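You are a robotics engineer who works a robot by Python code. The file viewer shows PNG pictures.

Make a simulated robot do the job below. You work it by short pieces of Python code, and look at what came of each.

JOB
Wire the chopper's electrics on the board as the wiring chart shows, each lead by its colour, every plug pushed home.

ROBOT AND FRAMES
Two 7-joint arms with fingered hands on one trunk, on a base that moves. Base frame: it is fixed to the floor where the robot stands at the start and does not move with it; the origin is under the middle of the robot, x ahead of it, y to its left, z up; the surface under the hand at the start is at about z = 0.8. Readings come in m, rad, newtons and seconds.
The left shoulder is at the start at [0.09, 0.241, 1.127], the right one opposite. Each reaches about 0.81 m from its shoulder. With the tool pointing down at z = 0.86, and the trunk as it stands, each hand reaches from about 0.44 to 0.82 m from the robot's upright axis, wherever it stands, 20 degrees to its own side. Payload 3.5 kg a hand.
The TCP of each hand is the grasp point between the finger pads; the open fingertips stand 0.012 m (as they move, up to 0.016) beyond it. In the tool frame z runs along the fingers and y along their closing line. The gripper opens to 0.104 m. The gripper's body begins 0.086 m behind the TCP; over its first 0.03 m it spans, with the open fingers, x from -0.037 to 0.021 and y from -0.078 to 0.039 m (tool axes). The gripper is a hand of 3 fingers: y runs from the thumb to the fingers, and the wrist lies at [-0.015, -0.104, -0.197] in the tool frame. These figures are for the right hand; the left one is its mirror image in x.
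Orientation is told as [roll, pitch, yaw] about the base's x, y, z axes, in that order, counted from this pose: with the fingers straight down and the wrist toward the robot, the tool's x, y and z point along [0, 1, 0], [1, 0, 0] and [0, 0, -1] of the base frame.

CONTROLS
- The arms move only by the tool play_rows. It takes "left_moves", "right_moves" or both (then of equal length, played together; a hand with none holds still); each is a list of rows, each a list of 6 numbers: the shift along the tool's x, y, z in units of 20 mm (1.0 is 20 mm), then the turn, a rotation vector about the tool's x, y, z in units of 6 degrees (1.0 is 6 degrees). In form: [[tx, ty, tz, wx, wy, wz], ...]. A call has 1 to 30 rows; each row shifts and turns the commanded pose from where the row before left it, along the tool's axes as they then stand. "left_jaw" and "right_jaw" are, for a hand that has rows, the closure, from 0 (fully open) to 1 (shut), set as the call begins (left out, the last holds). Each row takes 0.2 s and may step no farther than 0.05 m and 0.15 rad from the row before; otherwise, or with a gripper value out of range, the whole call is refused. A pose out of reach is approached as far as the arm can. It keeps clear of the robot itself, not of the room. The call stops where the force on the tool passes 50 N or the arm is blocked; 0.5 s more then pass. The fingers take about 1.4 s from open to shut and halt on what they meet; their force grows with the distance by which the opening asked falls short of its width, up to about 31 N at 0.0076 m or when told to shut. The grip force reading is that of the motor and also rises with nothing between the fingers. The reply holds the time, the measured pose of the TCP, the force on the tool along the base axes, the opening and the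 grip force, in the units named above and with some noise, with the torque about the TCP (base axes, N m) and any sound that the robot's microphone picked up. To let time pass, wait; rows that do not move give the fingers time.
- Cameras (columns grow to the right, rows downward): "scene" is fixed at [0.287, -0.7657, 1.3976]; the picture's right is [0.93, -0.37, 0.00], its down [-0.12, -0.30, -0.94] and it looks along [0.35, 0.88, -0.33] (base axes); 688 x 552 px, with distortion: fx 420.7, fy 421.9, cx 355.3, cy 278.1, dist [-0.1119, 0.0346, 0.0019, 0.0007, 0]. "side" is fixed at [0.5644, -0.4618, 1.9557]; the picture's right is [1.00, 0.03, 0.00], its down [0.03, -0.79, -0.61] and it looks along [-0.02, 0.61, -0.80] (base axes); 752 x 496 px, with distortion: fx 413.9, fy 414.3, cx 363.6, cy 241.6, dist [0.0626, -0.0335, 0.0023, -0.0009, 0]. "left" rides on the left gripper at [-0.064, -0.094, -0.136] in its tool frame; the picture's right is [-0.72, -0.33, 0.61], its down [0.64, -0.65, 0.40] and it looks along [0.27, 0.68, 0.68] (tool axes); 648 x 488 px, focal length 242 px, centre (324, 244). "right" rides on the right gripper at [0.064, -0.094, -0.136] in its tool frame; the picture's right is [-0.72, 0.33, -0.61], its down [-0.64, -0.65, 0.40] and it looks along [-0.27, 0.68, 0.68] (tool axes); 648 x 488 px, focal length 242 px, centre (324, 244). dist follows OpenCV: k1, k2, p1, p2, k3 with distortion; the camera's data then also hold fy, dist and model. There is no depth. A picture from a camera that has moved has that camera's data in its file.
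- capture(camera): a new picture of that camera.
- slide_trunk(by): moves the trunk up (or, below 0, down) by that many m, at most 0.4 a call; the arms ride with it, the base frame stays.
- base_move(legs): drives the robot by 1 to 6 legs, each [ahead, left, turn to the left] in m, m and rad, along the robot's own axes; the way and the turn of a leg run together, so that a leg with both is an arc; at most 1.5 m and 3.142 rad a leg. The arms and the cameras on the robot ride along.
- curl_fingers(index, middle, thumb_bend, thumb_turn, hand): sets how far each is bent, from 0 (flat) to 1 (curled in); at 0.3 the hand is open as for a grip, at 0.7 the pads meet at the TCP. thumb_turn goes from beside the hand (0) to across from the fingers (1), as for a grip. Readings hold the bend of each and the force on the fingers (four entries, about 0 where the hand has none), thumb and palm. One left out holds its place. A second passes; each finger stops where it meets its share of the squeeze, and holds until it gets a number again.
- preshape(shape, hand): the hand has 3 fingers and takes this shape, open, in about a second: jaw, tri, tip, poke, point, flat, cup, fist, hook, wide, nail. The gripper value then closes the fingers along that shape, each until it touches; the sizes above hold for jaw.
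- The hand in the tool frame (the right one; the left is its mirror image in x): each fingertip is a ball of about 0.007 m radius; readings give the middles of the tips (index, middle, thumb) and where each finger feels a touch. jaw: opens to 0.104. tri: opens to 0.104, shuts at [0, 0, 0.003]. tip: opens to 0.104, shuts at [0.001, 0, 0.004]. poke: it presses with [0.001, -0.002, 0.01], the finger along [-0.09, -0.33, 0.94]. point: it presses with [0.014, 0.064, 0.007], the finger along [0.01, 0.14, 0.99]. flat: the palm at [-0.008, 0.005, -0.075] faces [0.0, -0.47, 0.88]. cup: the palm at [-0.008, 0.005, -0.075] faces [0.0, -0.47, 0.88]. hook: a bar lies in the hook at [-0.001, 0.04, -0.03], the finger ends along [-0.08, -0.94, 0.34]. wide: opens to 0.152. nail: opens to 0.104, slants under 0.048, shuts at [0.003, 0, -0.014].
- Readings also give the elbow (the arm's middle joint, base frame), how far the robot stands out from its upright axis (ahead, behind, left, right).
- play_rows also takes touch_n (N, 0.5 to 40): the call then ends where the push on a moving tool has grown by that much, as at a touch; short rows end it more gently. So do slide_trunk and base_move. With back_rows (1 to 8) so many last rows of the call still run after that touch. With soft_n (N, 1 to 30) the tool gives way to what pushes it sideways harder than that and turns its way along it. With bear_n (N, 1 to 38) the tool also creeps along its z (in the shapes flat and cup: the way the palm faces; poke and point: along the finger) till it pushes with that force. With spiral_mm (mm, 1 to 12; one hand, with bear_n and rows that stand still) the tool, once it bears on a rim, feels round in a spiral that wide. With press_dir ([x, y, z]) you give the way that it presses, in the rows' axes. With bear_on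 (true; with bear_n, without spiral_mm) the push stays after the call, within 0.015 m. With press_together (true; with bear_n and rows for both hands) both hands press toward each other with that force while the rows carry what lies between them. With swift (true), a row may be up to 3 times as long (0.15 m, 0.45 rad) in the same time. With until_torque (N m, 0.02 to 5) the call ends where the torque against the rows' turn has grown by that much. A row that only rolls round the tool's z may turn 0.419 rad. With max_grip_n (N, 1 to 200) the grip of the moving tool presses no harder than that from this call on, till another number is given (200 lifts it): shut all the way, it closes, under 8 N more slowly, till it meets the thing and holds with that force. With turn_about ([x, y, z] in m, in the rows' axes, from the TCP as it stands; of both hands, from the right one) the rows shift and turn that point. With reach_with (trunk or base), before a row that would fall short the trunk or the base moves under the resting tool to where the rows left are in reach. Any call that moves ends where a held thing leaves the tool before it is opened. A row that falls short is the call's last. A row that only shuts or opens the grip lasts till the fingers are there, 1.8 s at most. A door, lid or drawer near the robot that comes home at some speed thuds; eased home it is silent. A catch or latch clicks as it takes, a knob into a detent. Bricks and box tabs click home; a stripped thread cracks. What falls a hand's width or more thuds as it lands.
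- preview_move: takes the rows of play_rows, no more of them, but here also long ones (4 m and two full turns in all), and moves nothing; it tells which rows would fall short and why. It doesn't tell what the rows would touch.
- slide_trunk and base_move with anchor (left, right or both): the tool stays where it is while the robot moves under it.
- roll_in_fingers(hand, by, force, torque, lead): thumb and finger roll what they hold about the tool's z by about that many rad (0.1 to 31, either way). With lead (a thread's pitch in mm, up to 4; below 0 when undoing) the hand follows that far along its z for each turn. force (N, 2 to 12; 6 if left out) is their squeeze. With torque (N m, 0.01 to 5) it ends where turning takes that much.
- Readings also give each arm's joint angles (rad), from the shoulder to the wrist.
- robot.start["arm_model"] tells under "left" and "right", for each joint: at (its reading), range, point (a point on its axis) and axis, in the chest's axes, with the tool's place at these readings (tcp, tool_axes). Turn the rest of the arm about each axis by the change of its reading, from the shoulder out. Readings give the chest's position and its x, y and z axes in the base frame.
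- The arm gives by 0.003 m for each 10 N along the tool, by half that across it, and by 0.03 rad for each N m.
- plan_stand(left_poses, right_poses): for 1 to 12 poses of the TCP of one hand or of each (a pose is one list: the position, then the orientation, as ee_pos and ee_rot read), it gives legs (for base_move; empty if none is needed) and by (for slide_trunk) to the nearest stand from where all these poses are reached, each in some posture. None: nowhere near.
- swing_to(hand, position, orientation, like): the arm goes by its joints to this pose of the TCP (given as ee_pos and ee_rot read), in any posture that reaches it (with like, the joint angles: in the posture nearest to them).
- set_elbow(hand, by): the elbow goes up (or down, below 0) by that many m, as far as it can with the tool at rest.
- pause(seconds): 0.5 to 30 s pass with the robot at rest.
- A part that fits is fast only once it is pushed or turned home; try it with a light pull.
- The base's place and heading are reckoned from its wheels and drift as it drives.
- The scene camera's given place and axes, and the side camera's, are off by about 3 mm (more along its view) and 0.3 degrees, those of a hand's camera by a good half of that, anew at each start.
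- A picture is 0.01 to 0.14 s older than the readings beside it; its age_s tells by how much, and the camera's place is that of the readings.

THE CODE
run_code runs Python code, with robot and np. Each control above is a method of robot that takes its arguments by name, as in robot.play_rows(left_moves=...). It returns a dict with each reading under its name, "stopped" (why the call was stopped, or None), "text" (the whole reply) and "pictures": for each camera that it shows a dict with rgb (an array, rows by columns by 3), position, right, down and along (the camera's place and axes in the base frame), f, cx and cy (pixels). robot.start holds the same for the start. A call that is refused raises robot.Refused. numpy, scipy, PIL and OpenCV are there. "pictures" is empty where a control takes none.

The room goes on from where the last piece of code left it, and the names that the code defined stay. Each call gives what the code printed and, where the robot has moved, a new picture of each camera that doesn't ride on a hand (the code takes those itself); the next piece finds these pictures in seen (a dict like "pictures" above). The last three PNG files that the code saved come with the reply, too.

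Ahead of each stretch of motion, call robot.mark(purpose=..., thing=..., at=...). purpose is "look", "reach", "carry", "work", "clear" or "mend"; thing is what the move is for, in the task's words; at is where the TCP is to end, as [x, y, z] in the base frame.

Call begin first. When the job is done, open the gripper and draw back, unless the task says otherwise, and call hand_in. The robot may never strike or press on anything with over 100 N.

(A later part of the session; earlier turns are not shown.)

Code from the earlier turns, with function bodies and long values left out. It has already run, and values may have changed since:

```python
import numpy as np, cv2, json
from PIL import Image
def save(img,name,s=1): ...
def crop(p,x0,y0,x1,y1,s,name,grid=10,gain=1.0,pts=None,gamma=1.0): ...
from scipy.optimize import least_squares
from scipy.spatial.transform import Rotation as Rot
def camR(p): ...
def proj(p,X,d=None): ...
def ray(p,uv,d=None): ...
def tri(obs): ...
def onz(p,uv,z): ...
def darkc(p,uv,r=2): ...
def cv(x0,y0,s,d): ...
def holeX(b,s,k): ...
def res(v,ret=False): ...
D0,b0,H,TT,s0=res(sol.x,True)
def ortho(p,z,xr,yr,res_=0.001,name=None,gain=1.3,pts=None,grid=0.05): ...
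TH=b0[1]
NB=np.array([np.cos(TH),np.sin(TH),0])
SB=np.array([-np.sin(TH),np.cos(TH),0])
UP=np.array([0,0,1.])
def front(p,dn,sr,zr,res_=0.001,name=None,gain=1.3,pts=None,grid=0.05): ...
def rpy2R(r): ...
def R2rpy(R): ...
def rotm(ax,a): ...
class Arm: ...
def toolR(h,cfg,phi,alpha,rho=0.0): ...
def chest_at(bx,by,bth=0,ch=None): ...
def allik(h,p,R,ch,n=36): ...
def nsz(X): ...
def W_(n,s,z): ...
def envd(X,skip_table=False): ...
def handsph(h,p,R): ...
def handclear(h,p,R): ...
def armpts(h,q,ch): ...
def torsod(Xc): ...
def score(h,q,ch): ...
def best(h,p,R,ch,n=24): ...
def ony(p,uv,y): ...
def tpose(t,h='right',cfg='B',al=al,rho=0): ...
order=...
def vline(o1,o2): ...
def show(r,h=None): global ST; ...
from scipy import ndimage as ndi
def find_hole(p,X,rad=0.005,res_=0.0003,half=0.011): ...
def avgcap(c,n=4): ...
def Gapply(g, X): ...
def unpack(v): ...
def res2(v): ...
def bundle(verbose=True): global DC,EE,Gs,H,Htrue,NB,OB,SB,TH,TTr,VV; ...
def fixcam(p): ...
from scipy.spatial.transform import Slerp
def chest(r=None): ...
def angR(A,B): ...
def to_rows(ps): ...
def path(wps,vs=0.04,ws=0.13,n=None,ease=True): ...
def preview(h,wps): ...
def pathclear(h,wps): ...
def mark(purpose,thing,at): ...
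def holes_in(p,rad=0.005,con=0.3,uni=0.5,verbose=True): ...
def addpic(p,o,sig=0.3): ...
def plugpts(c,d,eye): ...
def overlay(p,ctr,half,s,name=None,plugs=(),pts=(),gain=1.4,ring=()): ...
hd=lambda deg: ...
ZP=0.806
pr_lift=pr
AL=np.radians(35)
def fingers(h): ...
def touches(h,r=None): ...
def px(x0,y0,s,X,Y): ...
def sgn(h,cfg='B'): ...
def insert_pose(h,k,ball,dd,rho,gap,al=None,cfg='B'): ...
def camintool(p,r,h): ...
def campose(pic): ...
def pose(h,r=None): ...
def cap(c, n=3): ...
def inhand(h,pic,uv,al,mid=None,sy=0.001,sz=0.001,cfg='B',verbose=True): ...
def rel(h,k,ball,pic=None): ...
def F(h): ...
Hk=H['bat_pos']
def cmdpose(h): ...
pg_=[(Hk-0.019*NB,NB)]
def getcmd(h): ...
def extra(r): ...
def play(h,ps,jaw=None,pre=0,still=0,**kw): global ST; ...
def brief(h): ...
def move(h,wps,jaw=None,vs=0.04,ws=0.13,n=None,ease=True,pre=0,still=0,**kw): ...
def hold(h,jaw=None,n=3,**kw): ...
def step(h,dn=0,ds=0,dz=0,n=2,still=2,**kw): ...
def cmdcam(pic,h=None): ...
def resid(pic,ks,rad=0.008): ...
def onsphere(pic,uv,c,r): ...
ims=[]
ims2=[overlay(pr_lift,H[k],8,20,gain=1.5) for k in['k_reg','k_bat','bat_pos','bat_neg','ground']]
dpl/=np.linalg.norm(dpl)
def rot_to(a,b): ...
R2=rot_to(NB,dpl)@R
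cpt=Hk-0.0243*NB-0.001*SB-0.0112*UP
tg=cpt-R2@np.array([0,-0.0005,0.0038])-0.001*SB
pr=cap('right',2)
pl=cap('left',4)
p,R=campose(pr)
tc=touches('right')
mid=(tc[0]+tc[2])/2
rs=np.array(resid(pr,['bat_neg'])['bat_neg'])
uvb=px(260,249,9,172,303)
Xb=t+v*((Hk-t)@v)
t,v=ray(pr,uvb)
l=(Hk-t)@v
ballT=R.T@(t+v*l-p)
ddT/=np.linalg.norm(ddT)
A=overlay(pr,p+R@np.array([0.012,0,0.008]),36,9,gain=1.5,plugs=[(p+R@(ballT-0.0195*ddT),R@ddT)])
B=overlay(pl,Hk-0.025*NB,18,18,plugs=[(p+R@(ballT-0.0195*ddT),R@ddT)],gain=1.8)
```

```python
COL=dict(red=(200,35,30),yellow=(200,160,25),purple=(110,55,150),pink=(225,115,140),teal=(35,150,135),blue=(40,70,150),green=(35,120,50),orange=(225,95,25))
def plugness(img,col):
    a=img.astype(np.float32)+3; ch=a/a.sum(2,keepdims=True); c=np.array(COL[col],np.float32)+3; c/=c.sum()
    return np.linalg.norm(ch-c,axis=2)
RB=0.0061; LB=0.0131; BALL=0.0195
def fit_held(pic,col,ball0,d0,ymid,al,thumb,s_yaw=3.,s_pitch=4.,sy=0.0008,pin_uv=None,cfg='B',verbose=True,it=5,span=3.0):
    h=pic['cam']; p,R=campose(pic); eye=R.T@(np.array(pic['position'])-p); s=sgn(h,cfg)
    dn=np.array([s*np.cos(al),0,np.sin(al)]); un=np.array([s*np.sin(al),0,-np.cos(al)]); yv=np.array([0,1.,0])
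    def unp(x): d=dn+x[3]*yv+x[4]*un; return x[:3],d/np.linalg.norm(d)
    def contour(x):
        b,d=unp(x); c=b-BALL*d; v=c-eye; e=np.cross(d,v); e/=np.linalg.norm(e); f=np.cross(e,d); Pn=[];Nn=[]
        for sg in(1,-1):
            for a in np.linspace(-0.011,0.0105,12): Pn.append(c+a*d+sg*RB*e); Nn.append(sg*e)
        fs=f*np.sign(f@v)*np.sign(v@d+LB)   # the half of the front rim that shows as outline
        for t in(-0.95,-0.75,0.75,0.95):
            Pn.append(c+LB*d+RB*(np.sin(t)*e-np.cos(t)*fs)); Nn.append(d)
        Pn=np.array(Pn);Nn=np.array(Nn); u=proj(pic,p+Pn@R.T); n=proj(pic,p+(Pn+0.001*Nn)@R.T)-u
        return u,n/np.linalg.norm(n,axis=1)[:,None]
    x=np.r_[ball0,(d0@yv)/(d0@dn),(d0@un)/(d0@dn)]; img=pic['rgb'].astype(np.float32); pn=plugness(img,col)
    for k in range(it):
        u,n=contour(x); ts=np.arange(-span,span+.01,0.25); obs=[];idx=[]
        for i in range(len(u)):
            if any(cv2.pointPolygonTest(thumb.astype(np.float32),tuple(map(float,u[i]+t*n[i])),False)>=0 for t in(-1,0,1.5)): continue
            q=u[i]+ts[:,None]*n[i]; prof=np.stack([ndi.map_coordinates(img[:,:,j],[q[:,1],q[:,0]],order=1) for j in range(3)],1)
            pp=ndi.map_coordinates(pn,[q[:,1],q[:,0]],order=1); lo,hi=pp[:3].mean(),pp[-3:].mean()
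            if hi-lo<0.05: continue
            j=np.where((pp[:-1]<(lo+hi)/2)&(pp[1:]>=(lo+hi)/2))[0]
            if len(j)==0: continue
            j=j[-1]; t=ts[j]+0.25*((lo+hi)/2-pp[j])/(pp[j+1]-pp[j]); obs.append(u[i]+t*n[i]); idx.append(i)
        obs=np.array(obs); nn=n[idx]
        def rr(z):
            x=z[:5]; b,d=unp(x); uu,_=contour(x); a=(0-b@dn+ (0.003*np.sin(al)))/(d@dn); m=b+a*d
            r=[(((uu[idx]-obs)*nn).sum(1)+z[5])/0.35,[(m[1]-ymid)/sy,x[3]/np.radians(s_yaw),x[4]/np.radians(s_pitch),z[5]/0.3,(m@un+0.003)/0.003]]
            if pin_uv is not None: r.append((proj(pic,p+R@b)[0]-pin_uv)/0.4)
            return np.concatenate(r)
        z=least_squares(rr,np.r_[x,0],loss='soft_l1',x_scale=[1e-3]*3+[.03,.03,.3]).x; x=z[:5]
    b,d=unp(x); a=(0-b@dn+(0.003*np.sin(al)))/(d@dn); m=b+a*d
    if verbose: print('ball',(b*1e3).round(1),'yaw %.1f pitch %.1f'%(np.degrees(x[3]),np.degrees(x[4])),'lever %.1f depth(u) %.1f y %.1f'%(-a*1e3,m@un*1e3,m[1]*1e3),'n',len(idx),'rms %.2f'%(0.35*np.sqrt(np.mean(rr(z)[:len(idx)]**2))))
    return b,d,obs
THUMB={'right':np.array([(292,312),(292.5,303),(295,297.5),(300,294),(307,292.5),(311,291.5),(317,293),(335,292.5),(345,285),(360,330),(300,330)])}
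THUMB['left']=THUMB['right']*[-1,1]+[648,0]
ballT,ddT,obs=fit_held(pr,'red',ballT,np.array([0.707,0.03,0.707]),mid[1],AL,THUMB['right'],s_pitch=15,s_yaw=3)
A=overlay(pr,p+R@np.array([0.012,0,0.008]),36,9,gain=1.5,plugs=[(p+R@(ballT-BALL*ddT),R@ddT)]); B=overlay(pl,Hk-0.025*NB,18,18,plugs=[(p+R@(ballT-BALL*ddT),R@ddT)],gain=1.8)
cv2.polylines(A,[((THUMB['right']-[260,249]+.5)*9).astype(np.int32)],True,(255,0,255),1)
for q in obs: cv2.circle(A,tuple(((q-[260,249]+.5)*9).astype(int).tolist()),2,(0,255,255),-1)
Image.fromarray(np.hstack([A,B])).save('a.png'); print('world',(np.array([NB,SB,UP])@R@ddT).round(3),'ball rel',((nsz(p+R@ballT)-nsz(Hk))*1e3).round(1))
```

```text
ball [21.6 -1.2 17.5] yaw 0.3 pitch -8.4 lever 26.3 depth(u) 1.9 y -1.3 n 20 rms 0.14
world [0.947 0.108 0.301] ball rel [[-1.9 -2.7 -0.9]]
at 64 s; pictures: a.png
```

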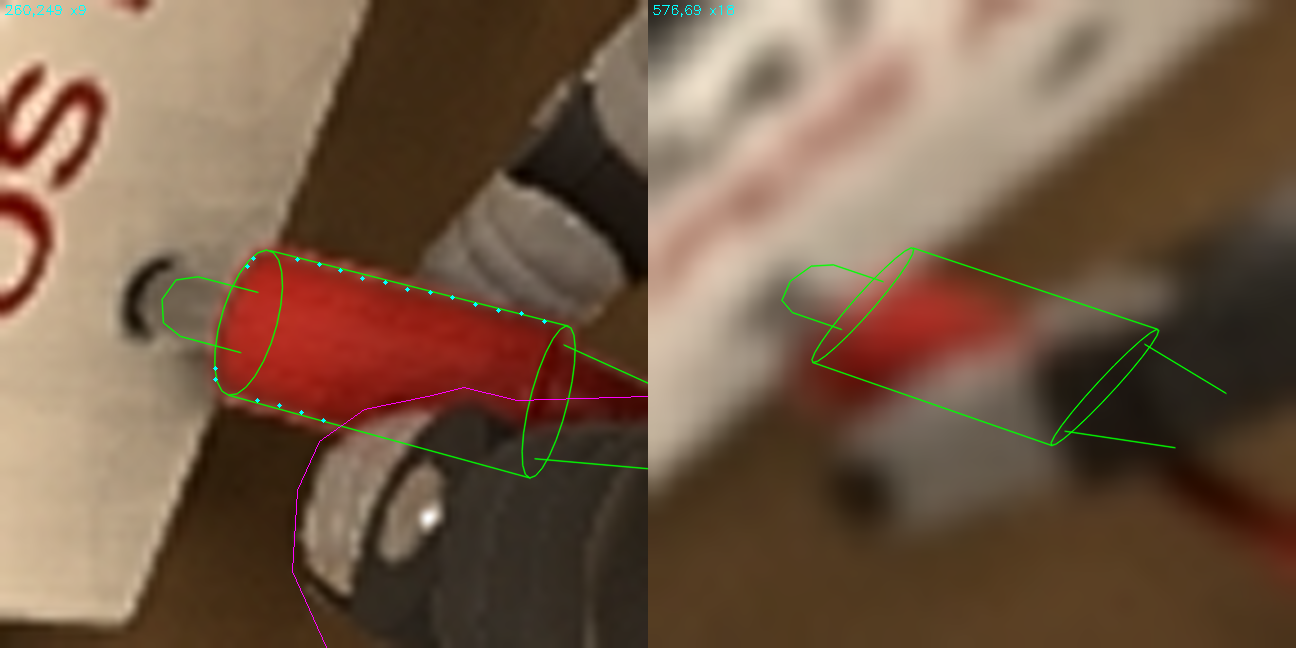

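```python
def plugpts(c,d,eye):
    v=c-eye; e=np.cross(d,v); e/=np.linalg.norm(e); f=np.cross(e,d); L=[]
    for sg in(1,-1):
        L.append(np.array([c+d*a+sg*e*r for a,r in[(LB,RB),(-LB,RB)]]))
        L.append(np.array([c+d*a+sg*e*r for a,r in[(-LB,0.0048),(-0.0235,0.003)]]))
        L.append(np.array([c+d*a+sg*e*r for a,r in[(LB,0.0026),(BALL,0.0026),(BALL+.0018,0.0018),(BALL+.0026,0)]]))
    th=np.linspace(0,2*np.pi,24)
    for a in(LB,-LB): L.append(c+d*a+RB*(np.outer(np.cos(th),e)+np.outer(np.sin(th),f)))
    return L
def ins_R(h,dd,rho,cfg='B'):
    al=np.arctan2(dd[2],abs(dd[0])); R=toolR(h,cfg,TH,al,np.radians(rho)*(1 if h=='right' else -1)); return rot_to(R@dd,NB)@R
def locate(pic,k,maxd=0.16,rad=0.007,verbose=True,skip=()):
    """the picture with its place refined by the holes it shows; prior: mean of the reading and the commanded pose"""
    h=pic['cam']; q=cmdcam(pic); f=np.linalg.norm(ST[h+'_ft_force'])
    if f<2.5: q['position']=(q['position']+np.array(pic['position']))/2
    else: q['position']=np.array(pic['position'])
    for a in('right','down','along'): q[a]=pic[a]
    o={}
    for kk in order:
        if kk in skip or kk in DONE or np.linalg.norm(H[kk]-H[k])>maxd: continue
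        best_=None
        for dn in(0,-0.0015,0.0015):
            g=find_hole(q,H[kk]+dn*NB,rad=rad)
            if g and g['con']>0.3 and g['uni']<0.6 and g['bg']>45 and (best_ is None or g['uni']<best_['uni']): best_=g
        if best_: o[kk]=best_['uv']
    if not o: 
        print('no holes seen'); return q,o
    def rr(t):
        q2=dict(q); q2['position']=q['position']+t
        return np.concatenate([(proj(q2,H[kk])[0]-uv)/(0.25 if kk==k else 0.4+4*np.linalg.norm(H[kk]-H[k])) for kk,uv in o.items()]+[t/0.0009])
    so=least_squares(rr,np.zeros(3),loss='soft_l1',x_scale=1e-3); q['position']=q['position']+so.x
    if verbose: print('holes',{kk:(uv-proj(q,H[kk])[0]).round(1).tolist() for kk,uv in o.items()},'true-cmd',((nsz(campose(q)[0])-nsz(getcmd(h)[0]))[0]*1e3).round(1))
    return q,o
DONE=set(); HELD={}
def measure(h,k,col,name='a.png',al=None,refit=True,**kw):
    pic=cap(h,3); q,o=locate(pic,k); p,R=campose(q); b,d=HELD[h]
    tc=touches(h); ym=(tc[0][1]+tc[2][1])/2 if tc and tc[0] is not None and tc[2] is not None else -0.001
    obs=[]
    if refit: b,d,obs=fit_held(q,col,b,d,ym,AL if al is None else al,THUMB[h],**kw); HELD[h]=(b,d)
    e=(nsz(p+R@b)-nsz(H[k]))[0]; print('ball-hole',(e*1e3).round(1),'axis s,z deg',np.degrees((np.array([SB,UP])@R@d)).round(1))
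    if name: overlay(q,p+R@(b-0.008*d),34,9,name,plugs=[(p+R@(b-BALL*d),R@d)],ring=[H[k]],gain=1.7)
    return e,q,o
HELD['right']=(ballT,ddT)
Ri=ins_R('right',ddT,35); tg=Hk-0.009*NB-Ri@ballT-0.0015*SB
p,R=getcmd('right'); Rm=Slerp([0,1],Rot.from_matrix([R,Ri]))(0.4).as_matrix()
r=move('right',[(Hk-0.007*NB-0.002*SB-0.001*UP-Rm@ballT,Rm),(tg,Ri)],vs=0.006,ws=0.08)
e,q,o=measure('right','bat_pos','red',s_pitch=15)
```

```text
t 65.4 right pos [0.657, 0.0191, 0.8573] F(n,s,z) [-1.3 -0.5  0.4] w 0.0092 gf 10.0 touch [[1.2, 5.1, 2.9], None, [0.6, -7.2, 1.6]] []
holes {'bat_pos': [-0.0, -0.0], 'bat_neg': [-0.0, -0.0]} true-cmd [-0.9  1.4 -0.7]
ball [20.5 -0.3 20.1] yaw 0.6 pitch -13.6 lever 27.3 depth(u) 1.6 y -0.6 n 20 rms 0.34
ball-hole [-8.9  0.8 -3.4] axis s,z deg [ 3.  -4.3]
at 65 s; pictures: scene, side, a.png
```

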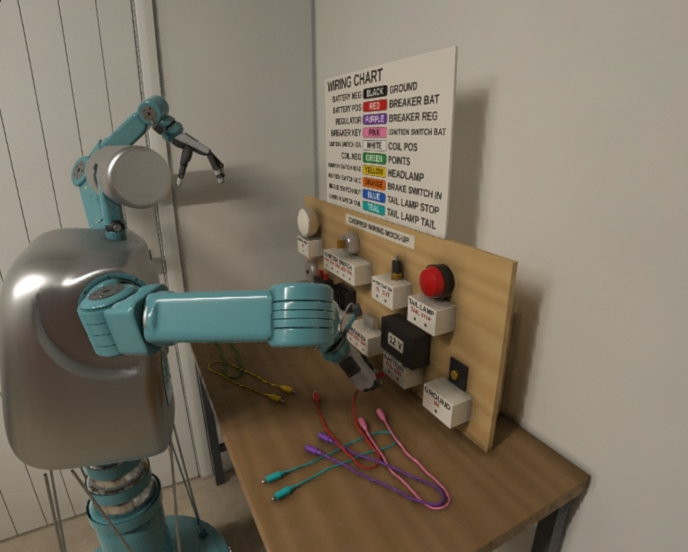

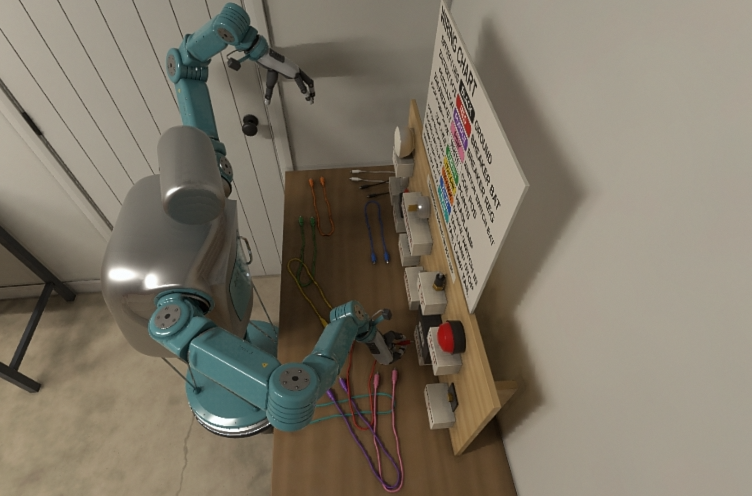

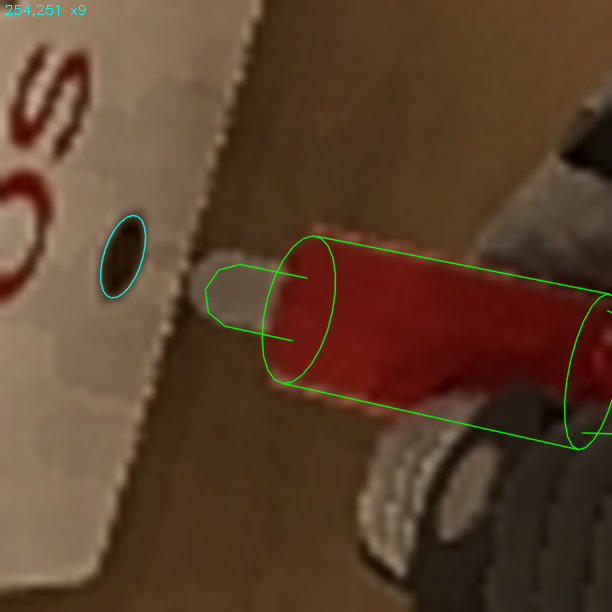

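```python
def cross(h,k,q,name='b.png',cams_=('left','scene','side'),half=16,s=17):
    p,R=campose(q); b,d=HELD[h]; ims=[]
    for c in cams_:
        if c==h: continue
        pc_=cap(c,6); ims.append(overlay(pc_,p+R@(b-0.012*d),half,s,plugs=[(p+R@(b-BALL*d),R@d)],ring=[H[k]],gain=1.8))
    ims=[a for a in ims if a.shape==(2*half*s,2*half*s,3)]
    Image.fromarray(np.hstack(ims)).save(name)
cross('right','bat_pos',q)
```

```text
at 65 s; pictures: b.png
```

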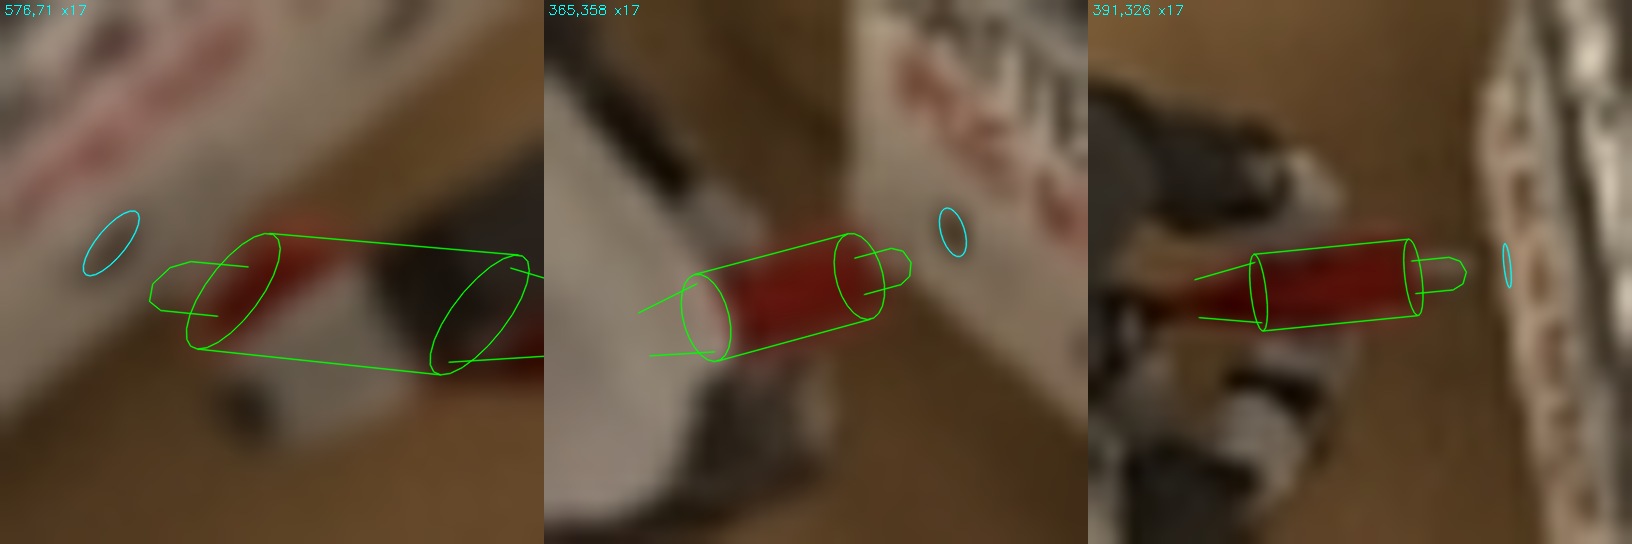

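```python
BALL=0.0203
p,R=getcmd('right'); corr=-0.0006*SB+0.0016*UP
mark('work','red lead plug into BATTERY POS',p+corr+0.016*NB)
r=move('right',[(p+corr+0.003*NB,R),(p+corr+0.020*NB,R)],vs=0.002,touch_n=5,ease=False)
e,q,o=measure('right','bat_pos','red',s_pitch=6)
```

```text
t 67.9 right pos [0.6662, 0.0195, 0.8573] F(n,s,z) [-2.4 -0.3 -0.5] w 0.0088 gf 10.3 touch [[0.9, 4.9, 3.2], None, [0.8, -6.9, 1.4]] ["stopped in row 10 (right hand): the force on the tool changed by as much as was asked; the commanded pose now lies on the row's line, as far along as the tool got"]
holes {'bat_neg': [-0.0, -0.3]} true-cmd [-1.8  1.1 -1.6]
ball [20.7 -1.1 20.1] yaw -1.2 pitch -11.3 lever 27.2 depth(u) 0.7 y -0.6 n 19 rms 0.16
ball-hole [ 1.6 -0.1 -2.6] axis s,z deg [ 3.1 -1.6]
at 68 s; pictures: scene, side, a.png
```

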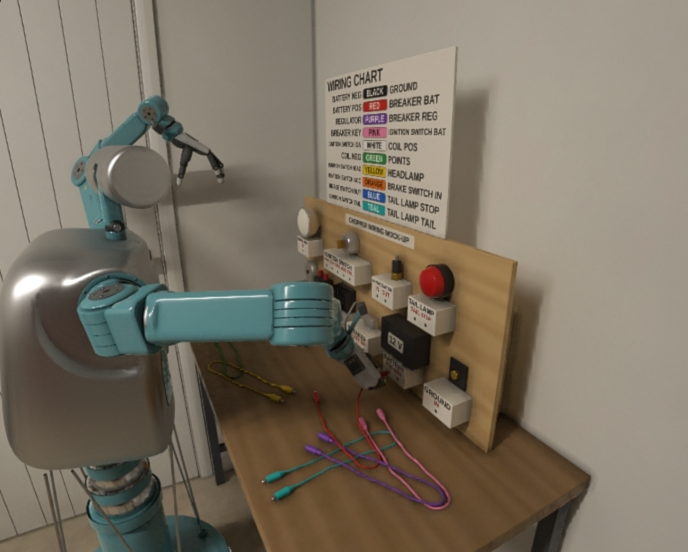

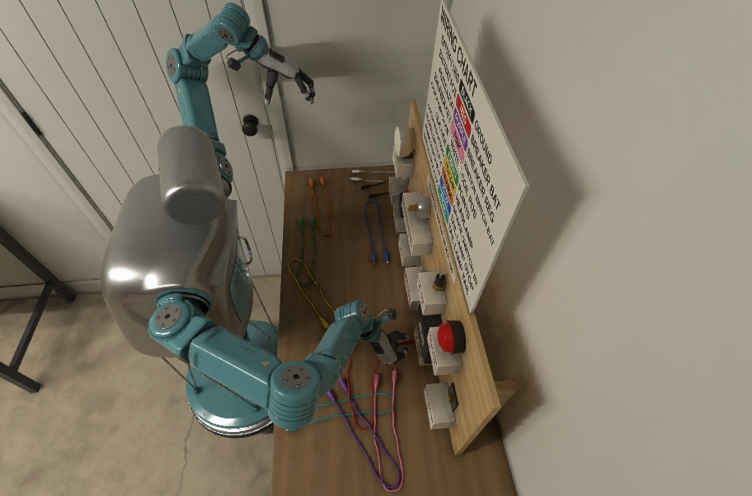

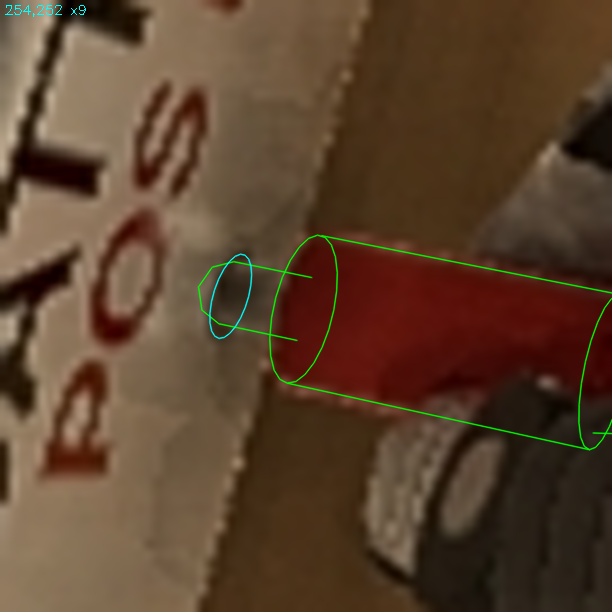

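```python
r=step('right',0.009,n=3,still=0,touch_n=7)
p,R=getcmd('right'); OFF=-0.0007*NB+0.0013*SB-0.0007*UP
tg=Hk-0.0355*NB-R@np.array([0,-0.0005,0.0028])-OFF
print('shift',((tg-p)@np.array([NB,SB,UP]).T*1e3).round(1))
r=move('right',[(p-0.006*NB,R)],jaw=0.78,n=2,ease=False,still=1)
r=move('right',[(tg,R)],vs=0.006,ease=False)
pic=cap('right',3); q,o=locate(pic,'bat_pos',skip=['bat_pos'])
A=overlay(q,Hk-0.02*NB,34,9,plugs=[(Hk-0.0187*NB,NB)],gain=1.7,pts=campose(q)[0]+np.array(ST['right_fingertips'])[[0,2]]@R.T)
B=overlay(cap('scene',6),Hk-0.02*NB,17,18,plugs=[(Hk-0.0187*NB,NB)],gain=1.7)
Image.fromarray(np.hstack([A,B])).save('a.png')
```

```text
t 69.1 right pos [0.6698, 0.0209, 0.8577] F(n,s,z) [ 0.9  1.  -0.2] w 0.0087 gf 9.7 touch [[1.6, 3.7, 2.5], None, [1.9, -7.8, 1.9]] ["stopped in row 3 (right hand): the force on the tool changed by as much as was asked; the commanded pose now lies on the row's line, as far along as the tool got"]
shift [-13.5  -0.4   3.3]
t 70.2 right pos [0.6621, 0.0192, 0.8581] F(n,s,z) [-0.8  0.8 -0.2] w 0.0207 gf 0.0 touch None []
t 71.1 right pos [0.6544, 0.0176, 0.8607] F(n,s,z) [ 0.6 -0.4  0.2] w 0.025 gf 0.2 touch None []
holes {'bat_neg': [-0.1, -0.4]} true-cmd [-2.3  1.4 -1. ]
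at 71 s; pictures: scene, side, a.png
```

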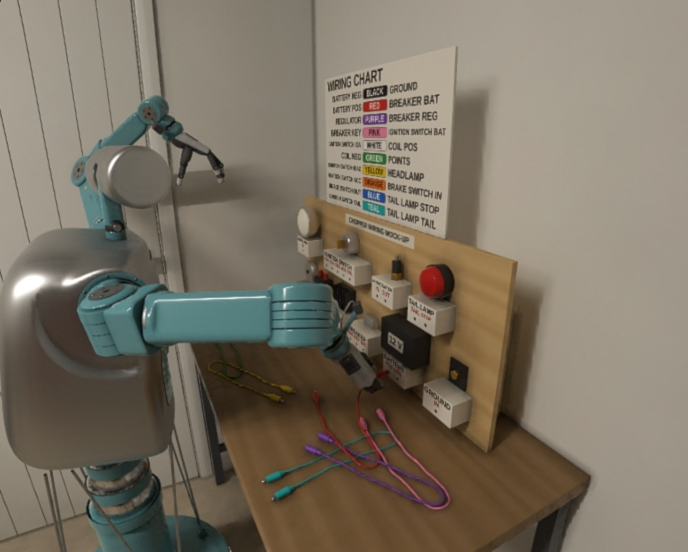

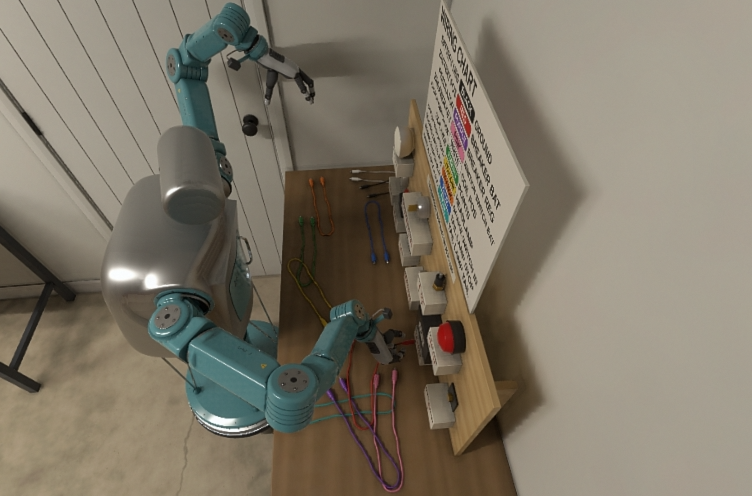

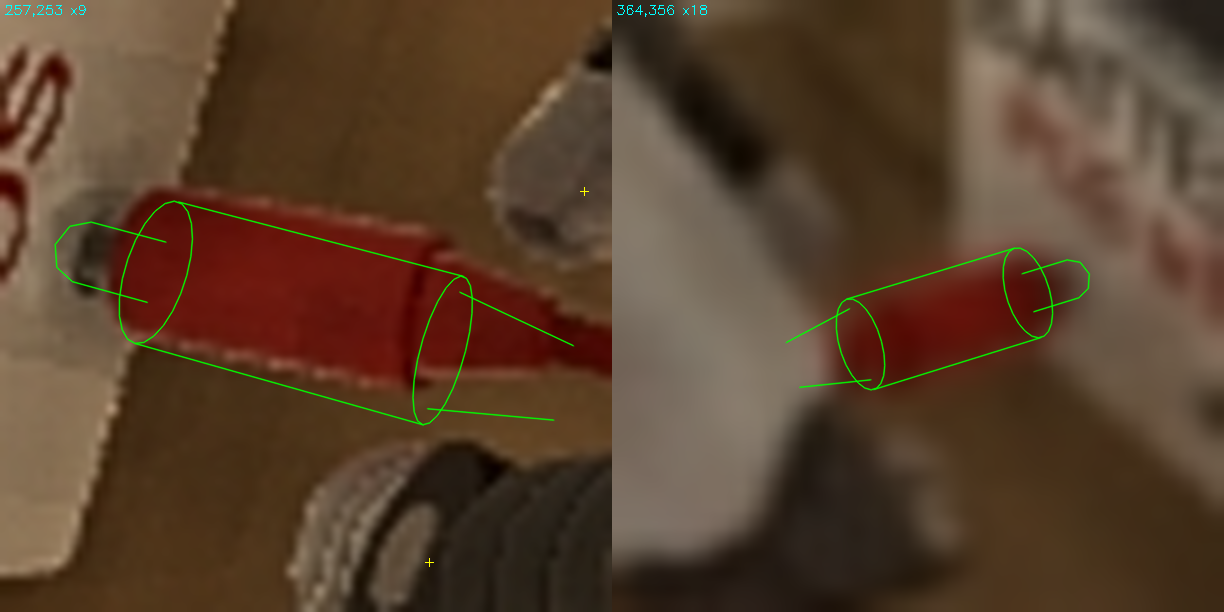

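```python
r=step('right',0.003,-0.001,0.0005,n=2,still=3,jaw=1.0,max_grip_n=10)
ims=[]
def gapview(h,k,half=26,s=7,**kw):
    pic=cap(h,2); q,o=locate(pic,k,skip=[k],verbose=False); p,R=campose(q); print('   tcp rel',((nsz(p)-nsz(H[k]))[0]*1e3).round(1))
    return overlay(q,H[k]-0.016*NB,half,s,plugs=[(H[k]-LB*NB,NB)],gain=1.8,**kw)
ims.append(gapview('right','bat_pos'))
for i in range(3):
    r=step('right',0.005,n=2,still=2)
    ims.append(gapview('right','bat_pos'))
    if F('right')[0]<-20 or touches('right') is None: break
Image.fromarray(np.hstack(ims)).save('a.png')
```

```text
t 72.5 right pos [0.6588, 0.0174, 0.8588] F(n,s,z) [0.3 0.4 0.3] w 0.0126 gf 7.4 touch [[3.3, 6.1, 3.0], None, [2.2, -7.1, 2.3]] []
   tcp rel [-35.5  -2.9   0.9]
t 73.4 right pos [0.6605, 0.0172, 0.8601] F(n,s,z) [-6.3  0.1 -0.2] w 0.0111 gf 9.8 touch [[0.9, 6.8, 3.7], None, [1.0, -6.6, 0.6]] []
   tcp rel [-33.2  -2.8  -0.4]
t 74.3 right pos [0.6636, 0.0178, 0.8604] F(n,s,z) [-9.1 -0.1 -0.7] w 0.0118 gf 10.0 touch [[1.0, 6.7, 3.5], None, [0.2, -5.4, 0.7]] []
   tcp rel [-30.2  -2.7   0.5]
t 75.2 right pos [0.6684, 0.0196, 0.8605] F(n,s,z) [-9.2  1.7 -1.2] w 0.0118 gf 9.7 touch [[1.0, 6.1, 1.7], None, [-0.5, -5.1, 0.6]] []
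   tcp rel [-24.9  -2.3   0.6]
at 75 s; pictures: scene, side, a.png
```

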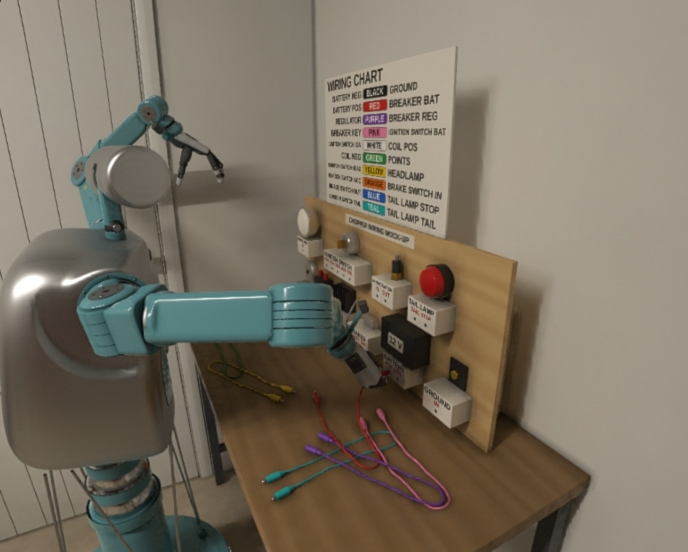

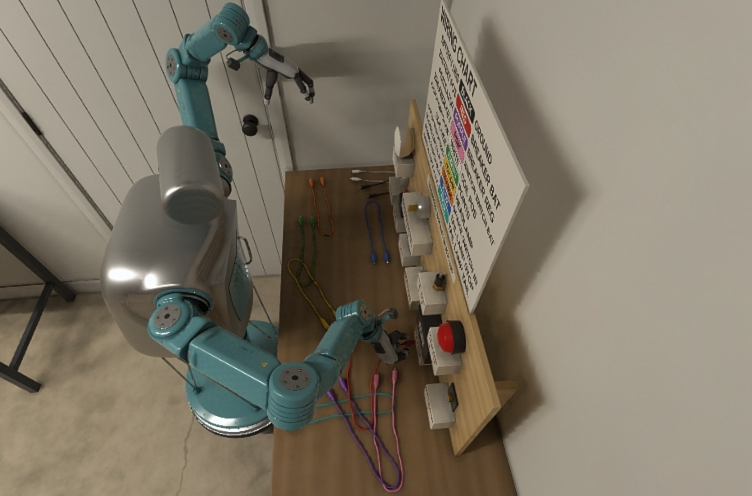

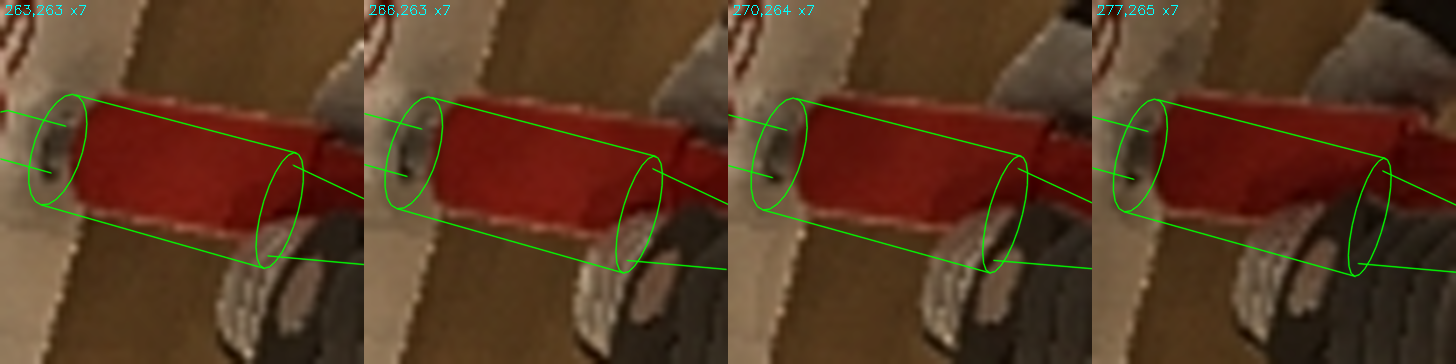

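```python
ims=[]
r=step('right',-0.002,0.0025,-0.002,n=2,still=2,jaw=1.0,max_grip_n=200)
ims.append(gapview('right','bat_pos'))
for i in range(3):
    r=step('right',0.005,n=2,still=2)
    ims.append(gapview('right','bat_pos'))
    f=F('right')
    if f[0]<-24 or touches('right') is None or np.hypot(f[1],f[2])>5: break
Image.fromarray(np.hstack(ims)).save('a.png')
```

```text
t 76.5 right pos [0.6677, 0.0234, 0.8578] F(n,s,z) [-6.4  2.1  0. ] w 0.0057 gf 14.1 touch [[3.4, 3.9, -1.0], None, None] []
   tcp rel [-25.    0.7  -4. ]
t 78.8 right pos [0.6704, 0.0209, 0.8538] F(n,s,z) [-12.7  -1.2  -3. ] w 0.0041 gf 31.1 touch [[3.2, 3.2, -5.3], None, [0.6, -2.0, -24.3]] []
   tcp rel [-23.3  -1.3  -6.3]
t 79.7 right pos [0.6728, 0.02, 0.8525] F(n,s,z) [-16.4  -0.8  -0.7] w 0.0041 gf 31.1 touch [[3.5, 1.1, -5.8], None, [0.6, -2.7, -22.0]] []
   tcp rel [-20.3  -1.3  -6.3]
t 80.6 right pos [0.6743, 0.0191, 0.854] F(n,s,z) [-25.6  -2.5  -1.8] w 0.0042 gf 31.0 touch [[4.9, 0.2, -6.0], None, [0.3, -3.5, -22.0]] []
   tcp rel [-19.8  -1.6  -5.7]
at 81 s; pictures: scene, side, a.png
```

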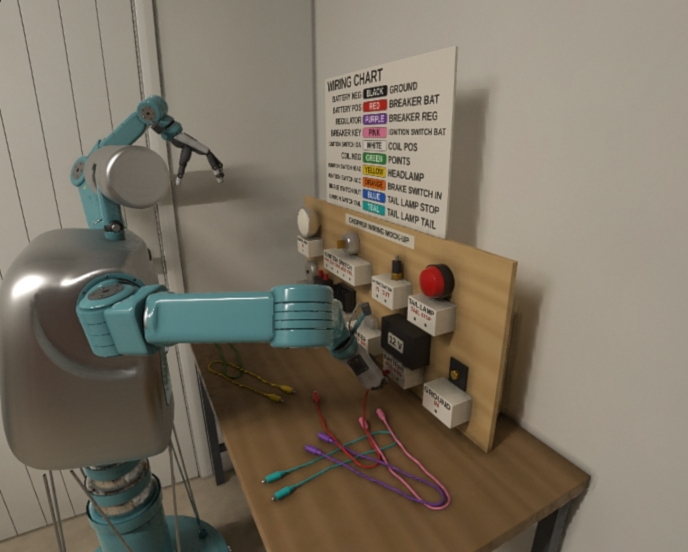

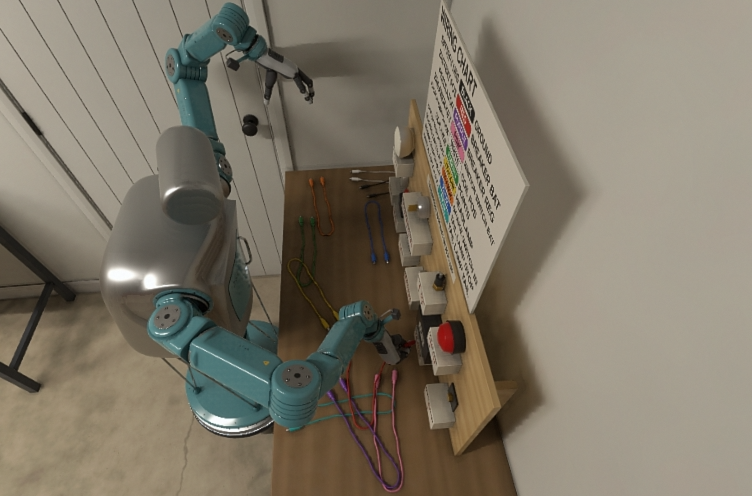

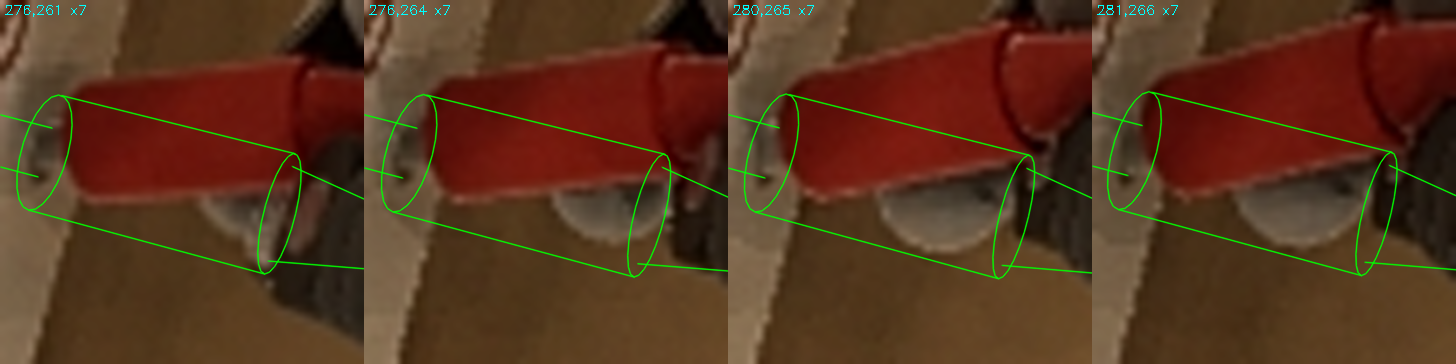

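```python
mark('mend','red lead plug in BATTERY POS',Hk-0.04*NB)
r=step('right',-0.024,n=3,still=2,jaw=0.72,max_grip_n=10)
pic=cap('right',3); q,o=locate(pic,'bat_pos',skip=['bat_pos'])
pg_=[(Hk-LB*NB,NB)]
A=overlay(q,Hk-0.02*NB,34,8,plugs=pg_,gain=1.7)
B=overlay(cap('scene',6),Hk-0.02*NB,17,16,plugs=pg_,gain=1.7); C=overlay(cap('left',6),Hk-0.02*NB,17,16,plugs=pg_,gain=1.7)
Image.fromarray(np.hstack([A,B,C])).save('a.png')
```

```text
t 81.8 right pos [0.6618, 0.019, 0.8585] F(n,s,z) [-0.1  0.1  0.1] w 0.0273 gf 0.1 touch None []
holes {'bat_neg': [-0.2, -0.3]} true-cmd [-1.8  0.5 -0.8]
at 82 s; pictures: scene, side, a.png
```

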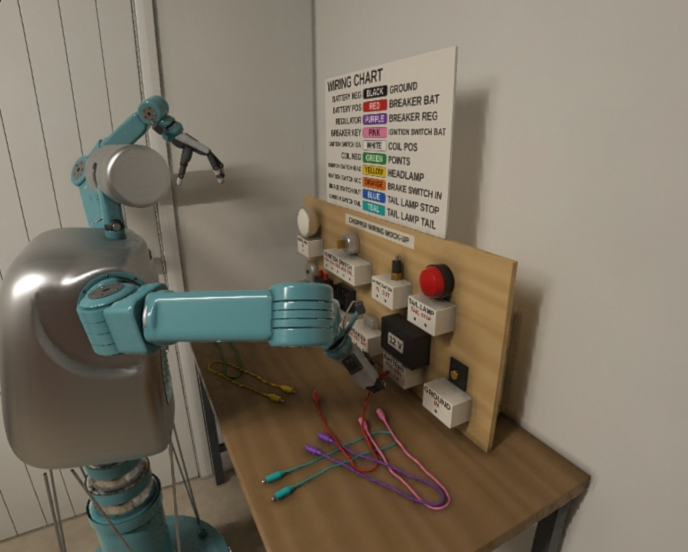

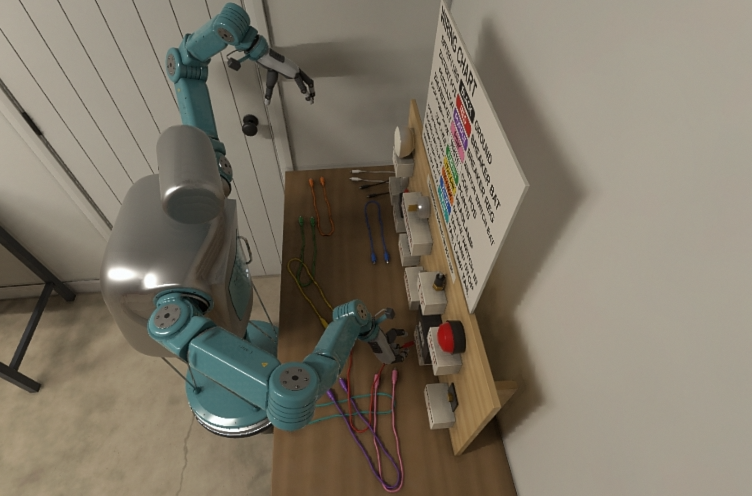

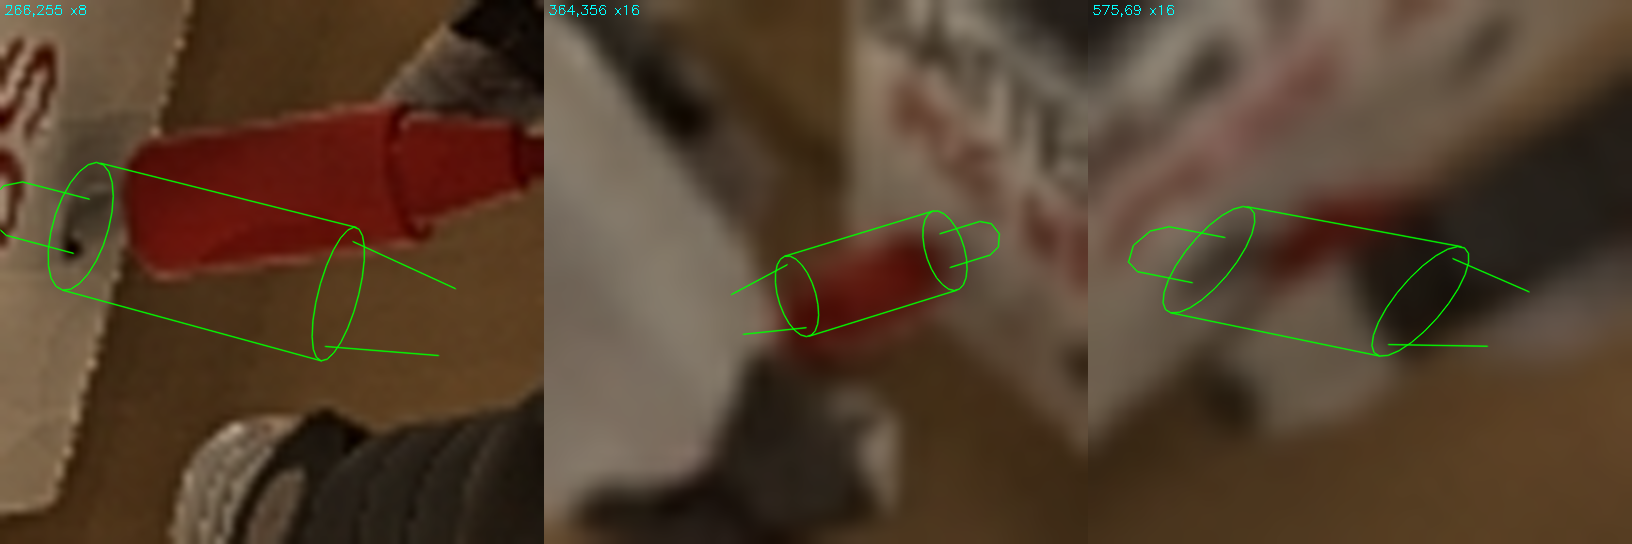

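```python
def edge_obs(pic,col,c,d,span,excl=None,aa=np.linspace(-0.011,0.0105,10),thr=0.05):
    eye=np.array(pic['position']); u,n=sil(pic,c,d,aa); img=pic['rgb'].astype(np.float32); pn=plugness(img,col); ts=np.arange(-span,span+.01,0.25); out=[]
    for i in range(len(u)):
        if excl is not None and any(cv2.pointPolygonTest(excl.astype(np.float32),tuple(map(float,u[i]+t*n[i])),False)>=0 for t in(-1,0,1.5)): continue
        q=u[i]+ts[:,None]*n[i]; pp=ndi.map_coordinates(pn,[q[:,1],q[:,0]],order=1); lo,hi=pp[:3].mean(),pp[-3:].mean()
        if hi-lo<thr: continue
        j=np.where((pp[:-1]<(lo+hi)/2)&(pp[1:]>=(lo+hi)/2))[0]
        if len(j): j=j[-1]; out.append((i,u[i]+(ts[j]+0.25*((lo+hi)/2-pp[j])/(pp[j+1]-pp[j]))*n[i],n[i]))
    return out
def sil(pic,c,d,aa):
    v=c-np.array(pic['position']); e=np.cross(d,v); e/=np.linalg.norm(e)
    Pn=np.array([c+a*d+sg*RB*e for sg in(1,-1) for a in aa]); Nn=np.array([sg*e for sg in(1,-1) for a in aa])
    u=proj(pic,Pn); n=proj(pic,Pn+0.001*Nn)-u; return u,n/np.linalg.norm(n,axis=1)[:,None]
sc=cap('scene',8); sd=cap('side',8)
Xr=tri([(q,px(266,255,8,402,170)),(sc,px(364,356,16,262,322))]); print('rear',((nsz(Xr)-nsz(Hk))*1e3).round(1))
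Xf=onz(q,px(266,255,8,150,210),Hk[2]+0.25*(Xr[2]-Hk[2])); print('front',((nsz(Xf)-nsz(Hk))*1e3).round(1),np.linalg.norm(Xf-Xr))
dpl=(Xf-Xr)/np.linalg.norm(Xf-Xr); cpl=(Xf+Xr)/2
A=overlay(q,Hk-0.02*NB,34,8,plugs=[(cpl,dpl)],gain=1.7)
B=overlay(sc,Hk-0.02*NB,17,16,plugs=[(cpl,dpl)],gain=1.7); C=overlay(cap('left',6),Hk-0.02*NB,17,16,plugs=[(cpl,dpl)],gain=1.7)
Image.fromarray(np.hstack([A,B,C])).save('a.png')
```

```text
rear [[-31.  -11.6   3.6]]
front [[-6.6 -3.   0.9]] 0.025952532922186567
at 82 s; pictures: a.png
```

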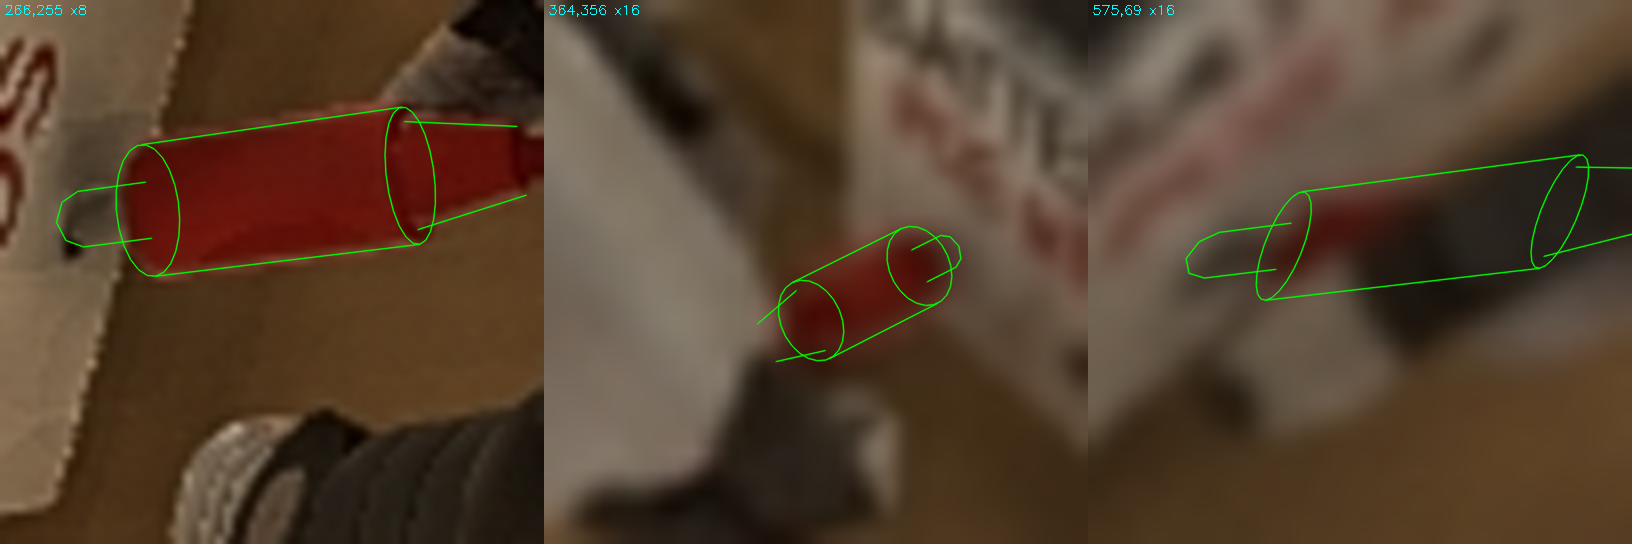

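```python
p,R=getcmd('right'); OFF=-0.0012*NB+0.0011*SB-0.0008*UP
R2=rot_to(NB,dpl)@toolR('right','B',TH,np.radians(42),np.radians(35)); cpt=cpl-0.002*dpl; tg=cpt-R2@np.array([0,-0.0005,0.0036])-OFF
print(pathclear('right',[(tg,R2)]),preview('right',[(tg,R2)]))
r=move('right',[(tg,R2)],vs=0.01,ws=0.1,jaw=0.76)
pic=cap('right',3); q,o=locate(pic,'bat_pos',skip=['bat_pos']); pp,RR=campose(q); tips=pp+np.array(ST['right_fingertips'])[[0,2]]@RR.T
A=overlay(q,Hk-0.02*NB,34,8,plugs=[(cpl,dpl)],gain=1.7,pts=tips)
B=overlay(cap('scene',6),Hk-0.02*NB,17,16,plugs=[(cpl,dpl)],gain=1.7); C=overlay(cap('left',6),Hk-0.02*NB,17,16,plugs=[(cpl,dpl)],gain=1.7)
Image.fromarray(np.hstack([A,B,C])).save('a.png')
```

```text
[39 36 30 23 16 13] every row is in reach
right fingertips at the last pose, as now bent (base frame): [[0.681, -0.001, 0.85], [0.649, -0.017, 0.894], [0.668, 0.031, 0.876]]
t 83.8 right pos [0.6714, 0.0106, 0.8648] F(n,s,z) [-0.3  0.  -0.4] w 0.0245 gf 0.1 touch None []
holes {'k_bat': [0.4, 0.2], 'bat_neg': [-0.2, -0.4]} true-cmd [-2.2  0.2 -0.1]
at 84 s; pictures: scene, side, a.png
```

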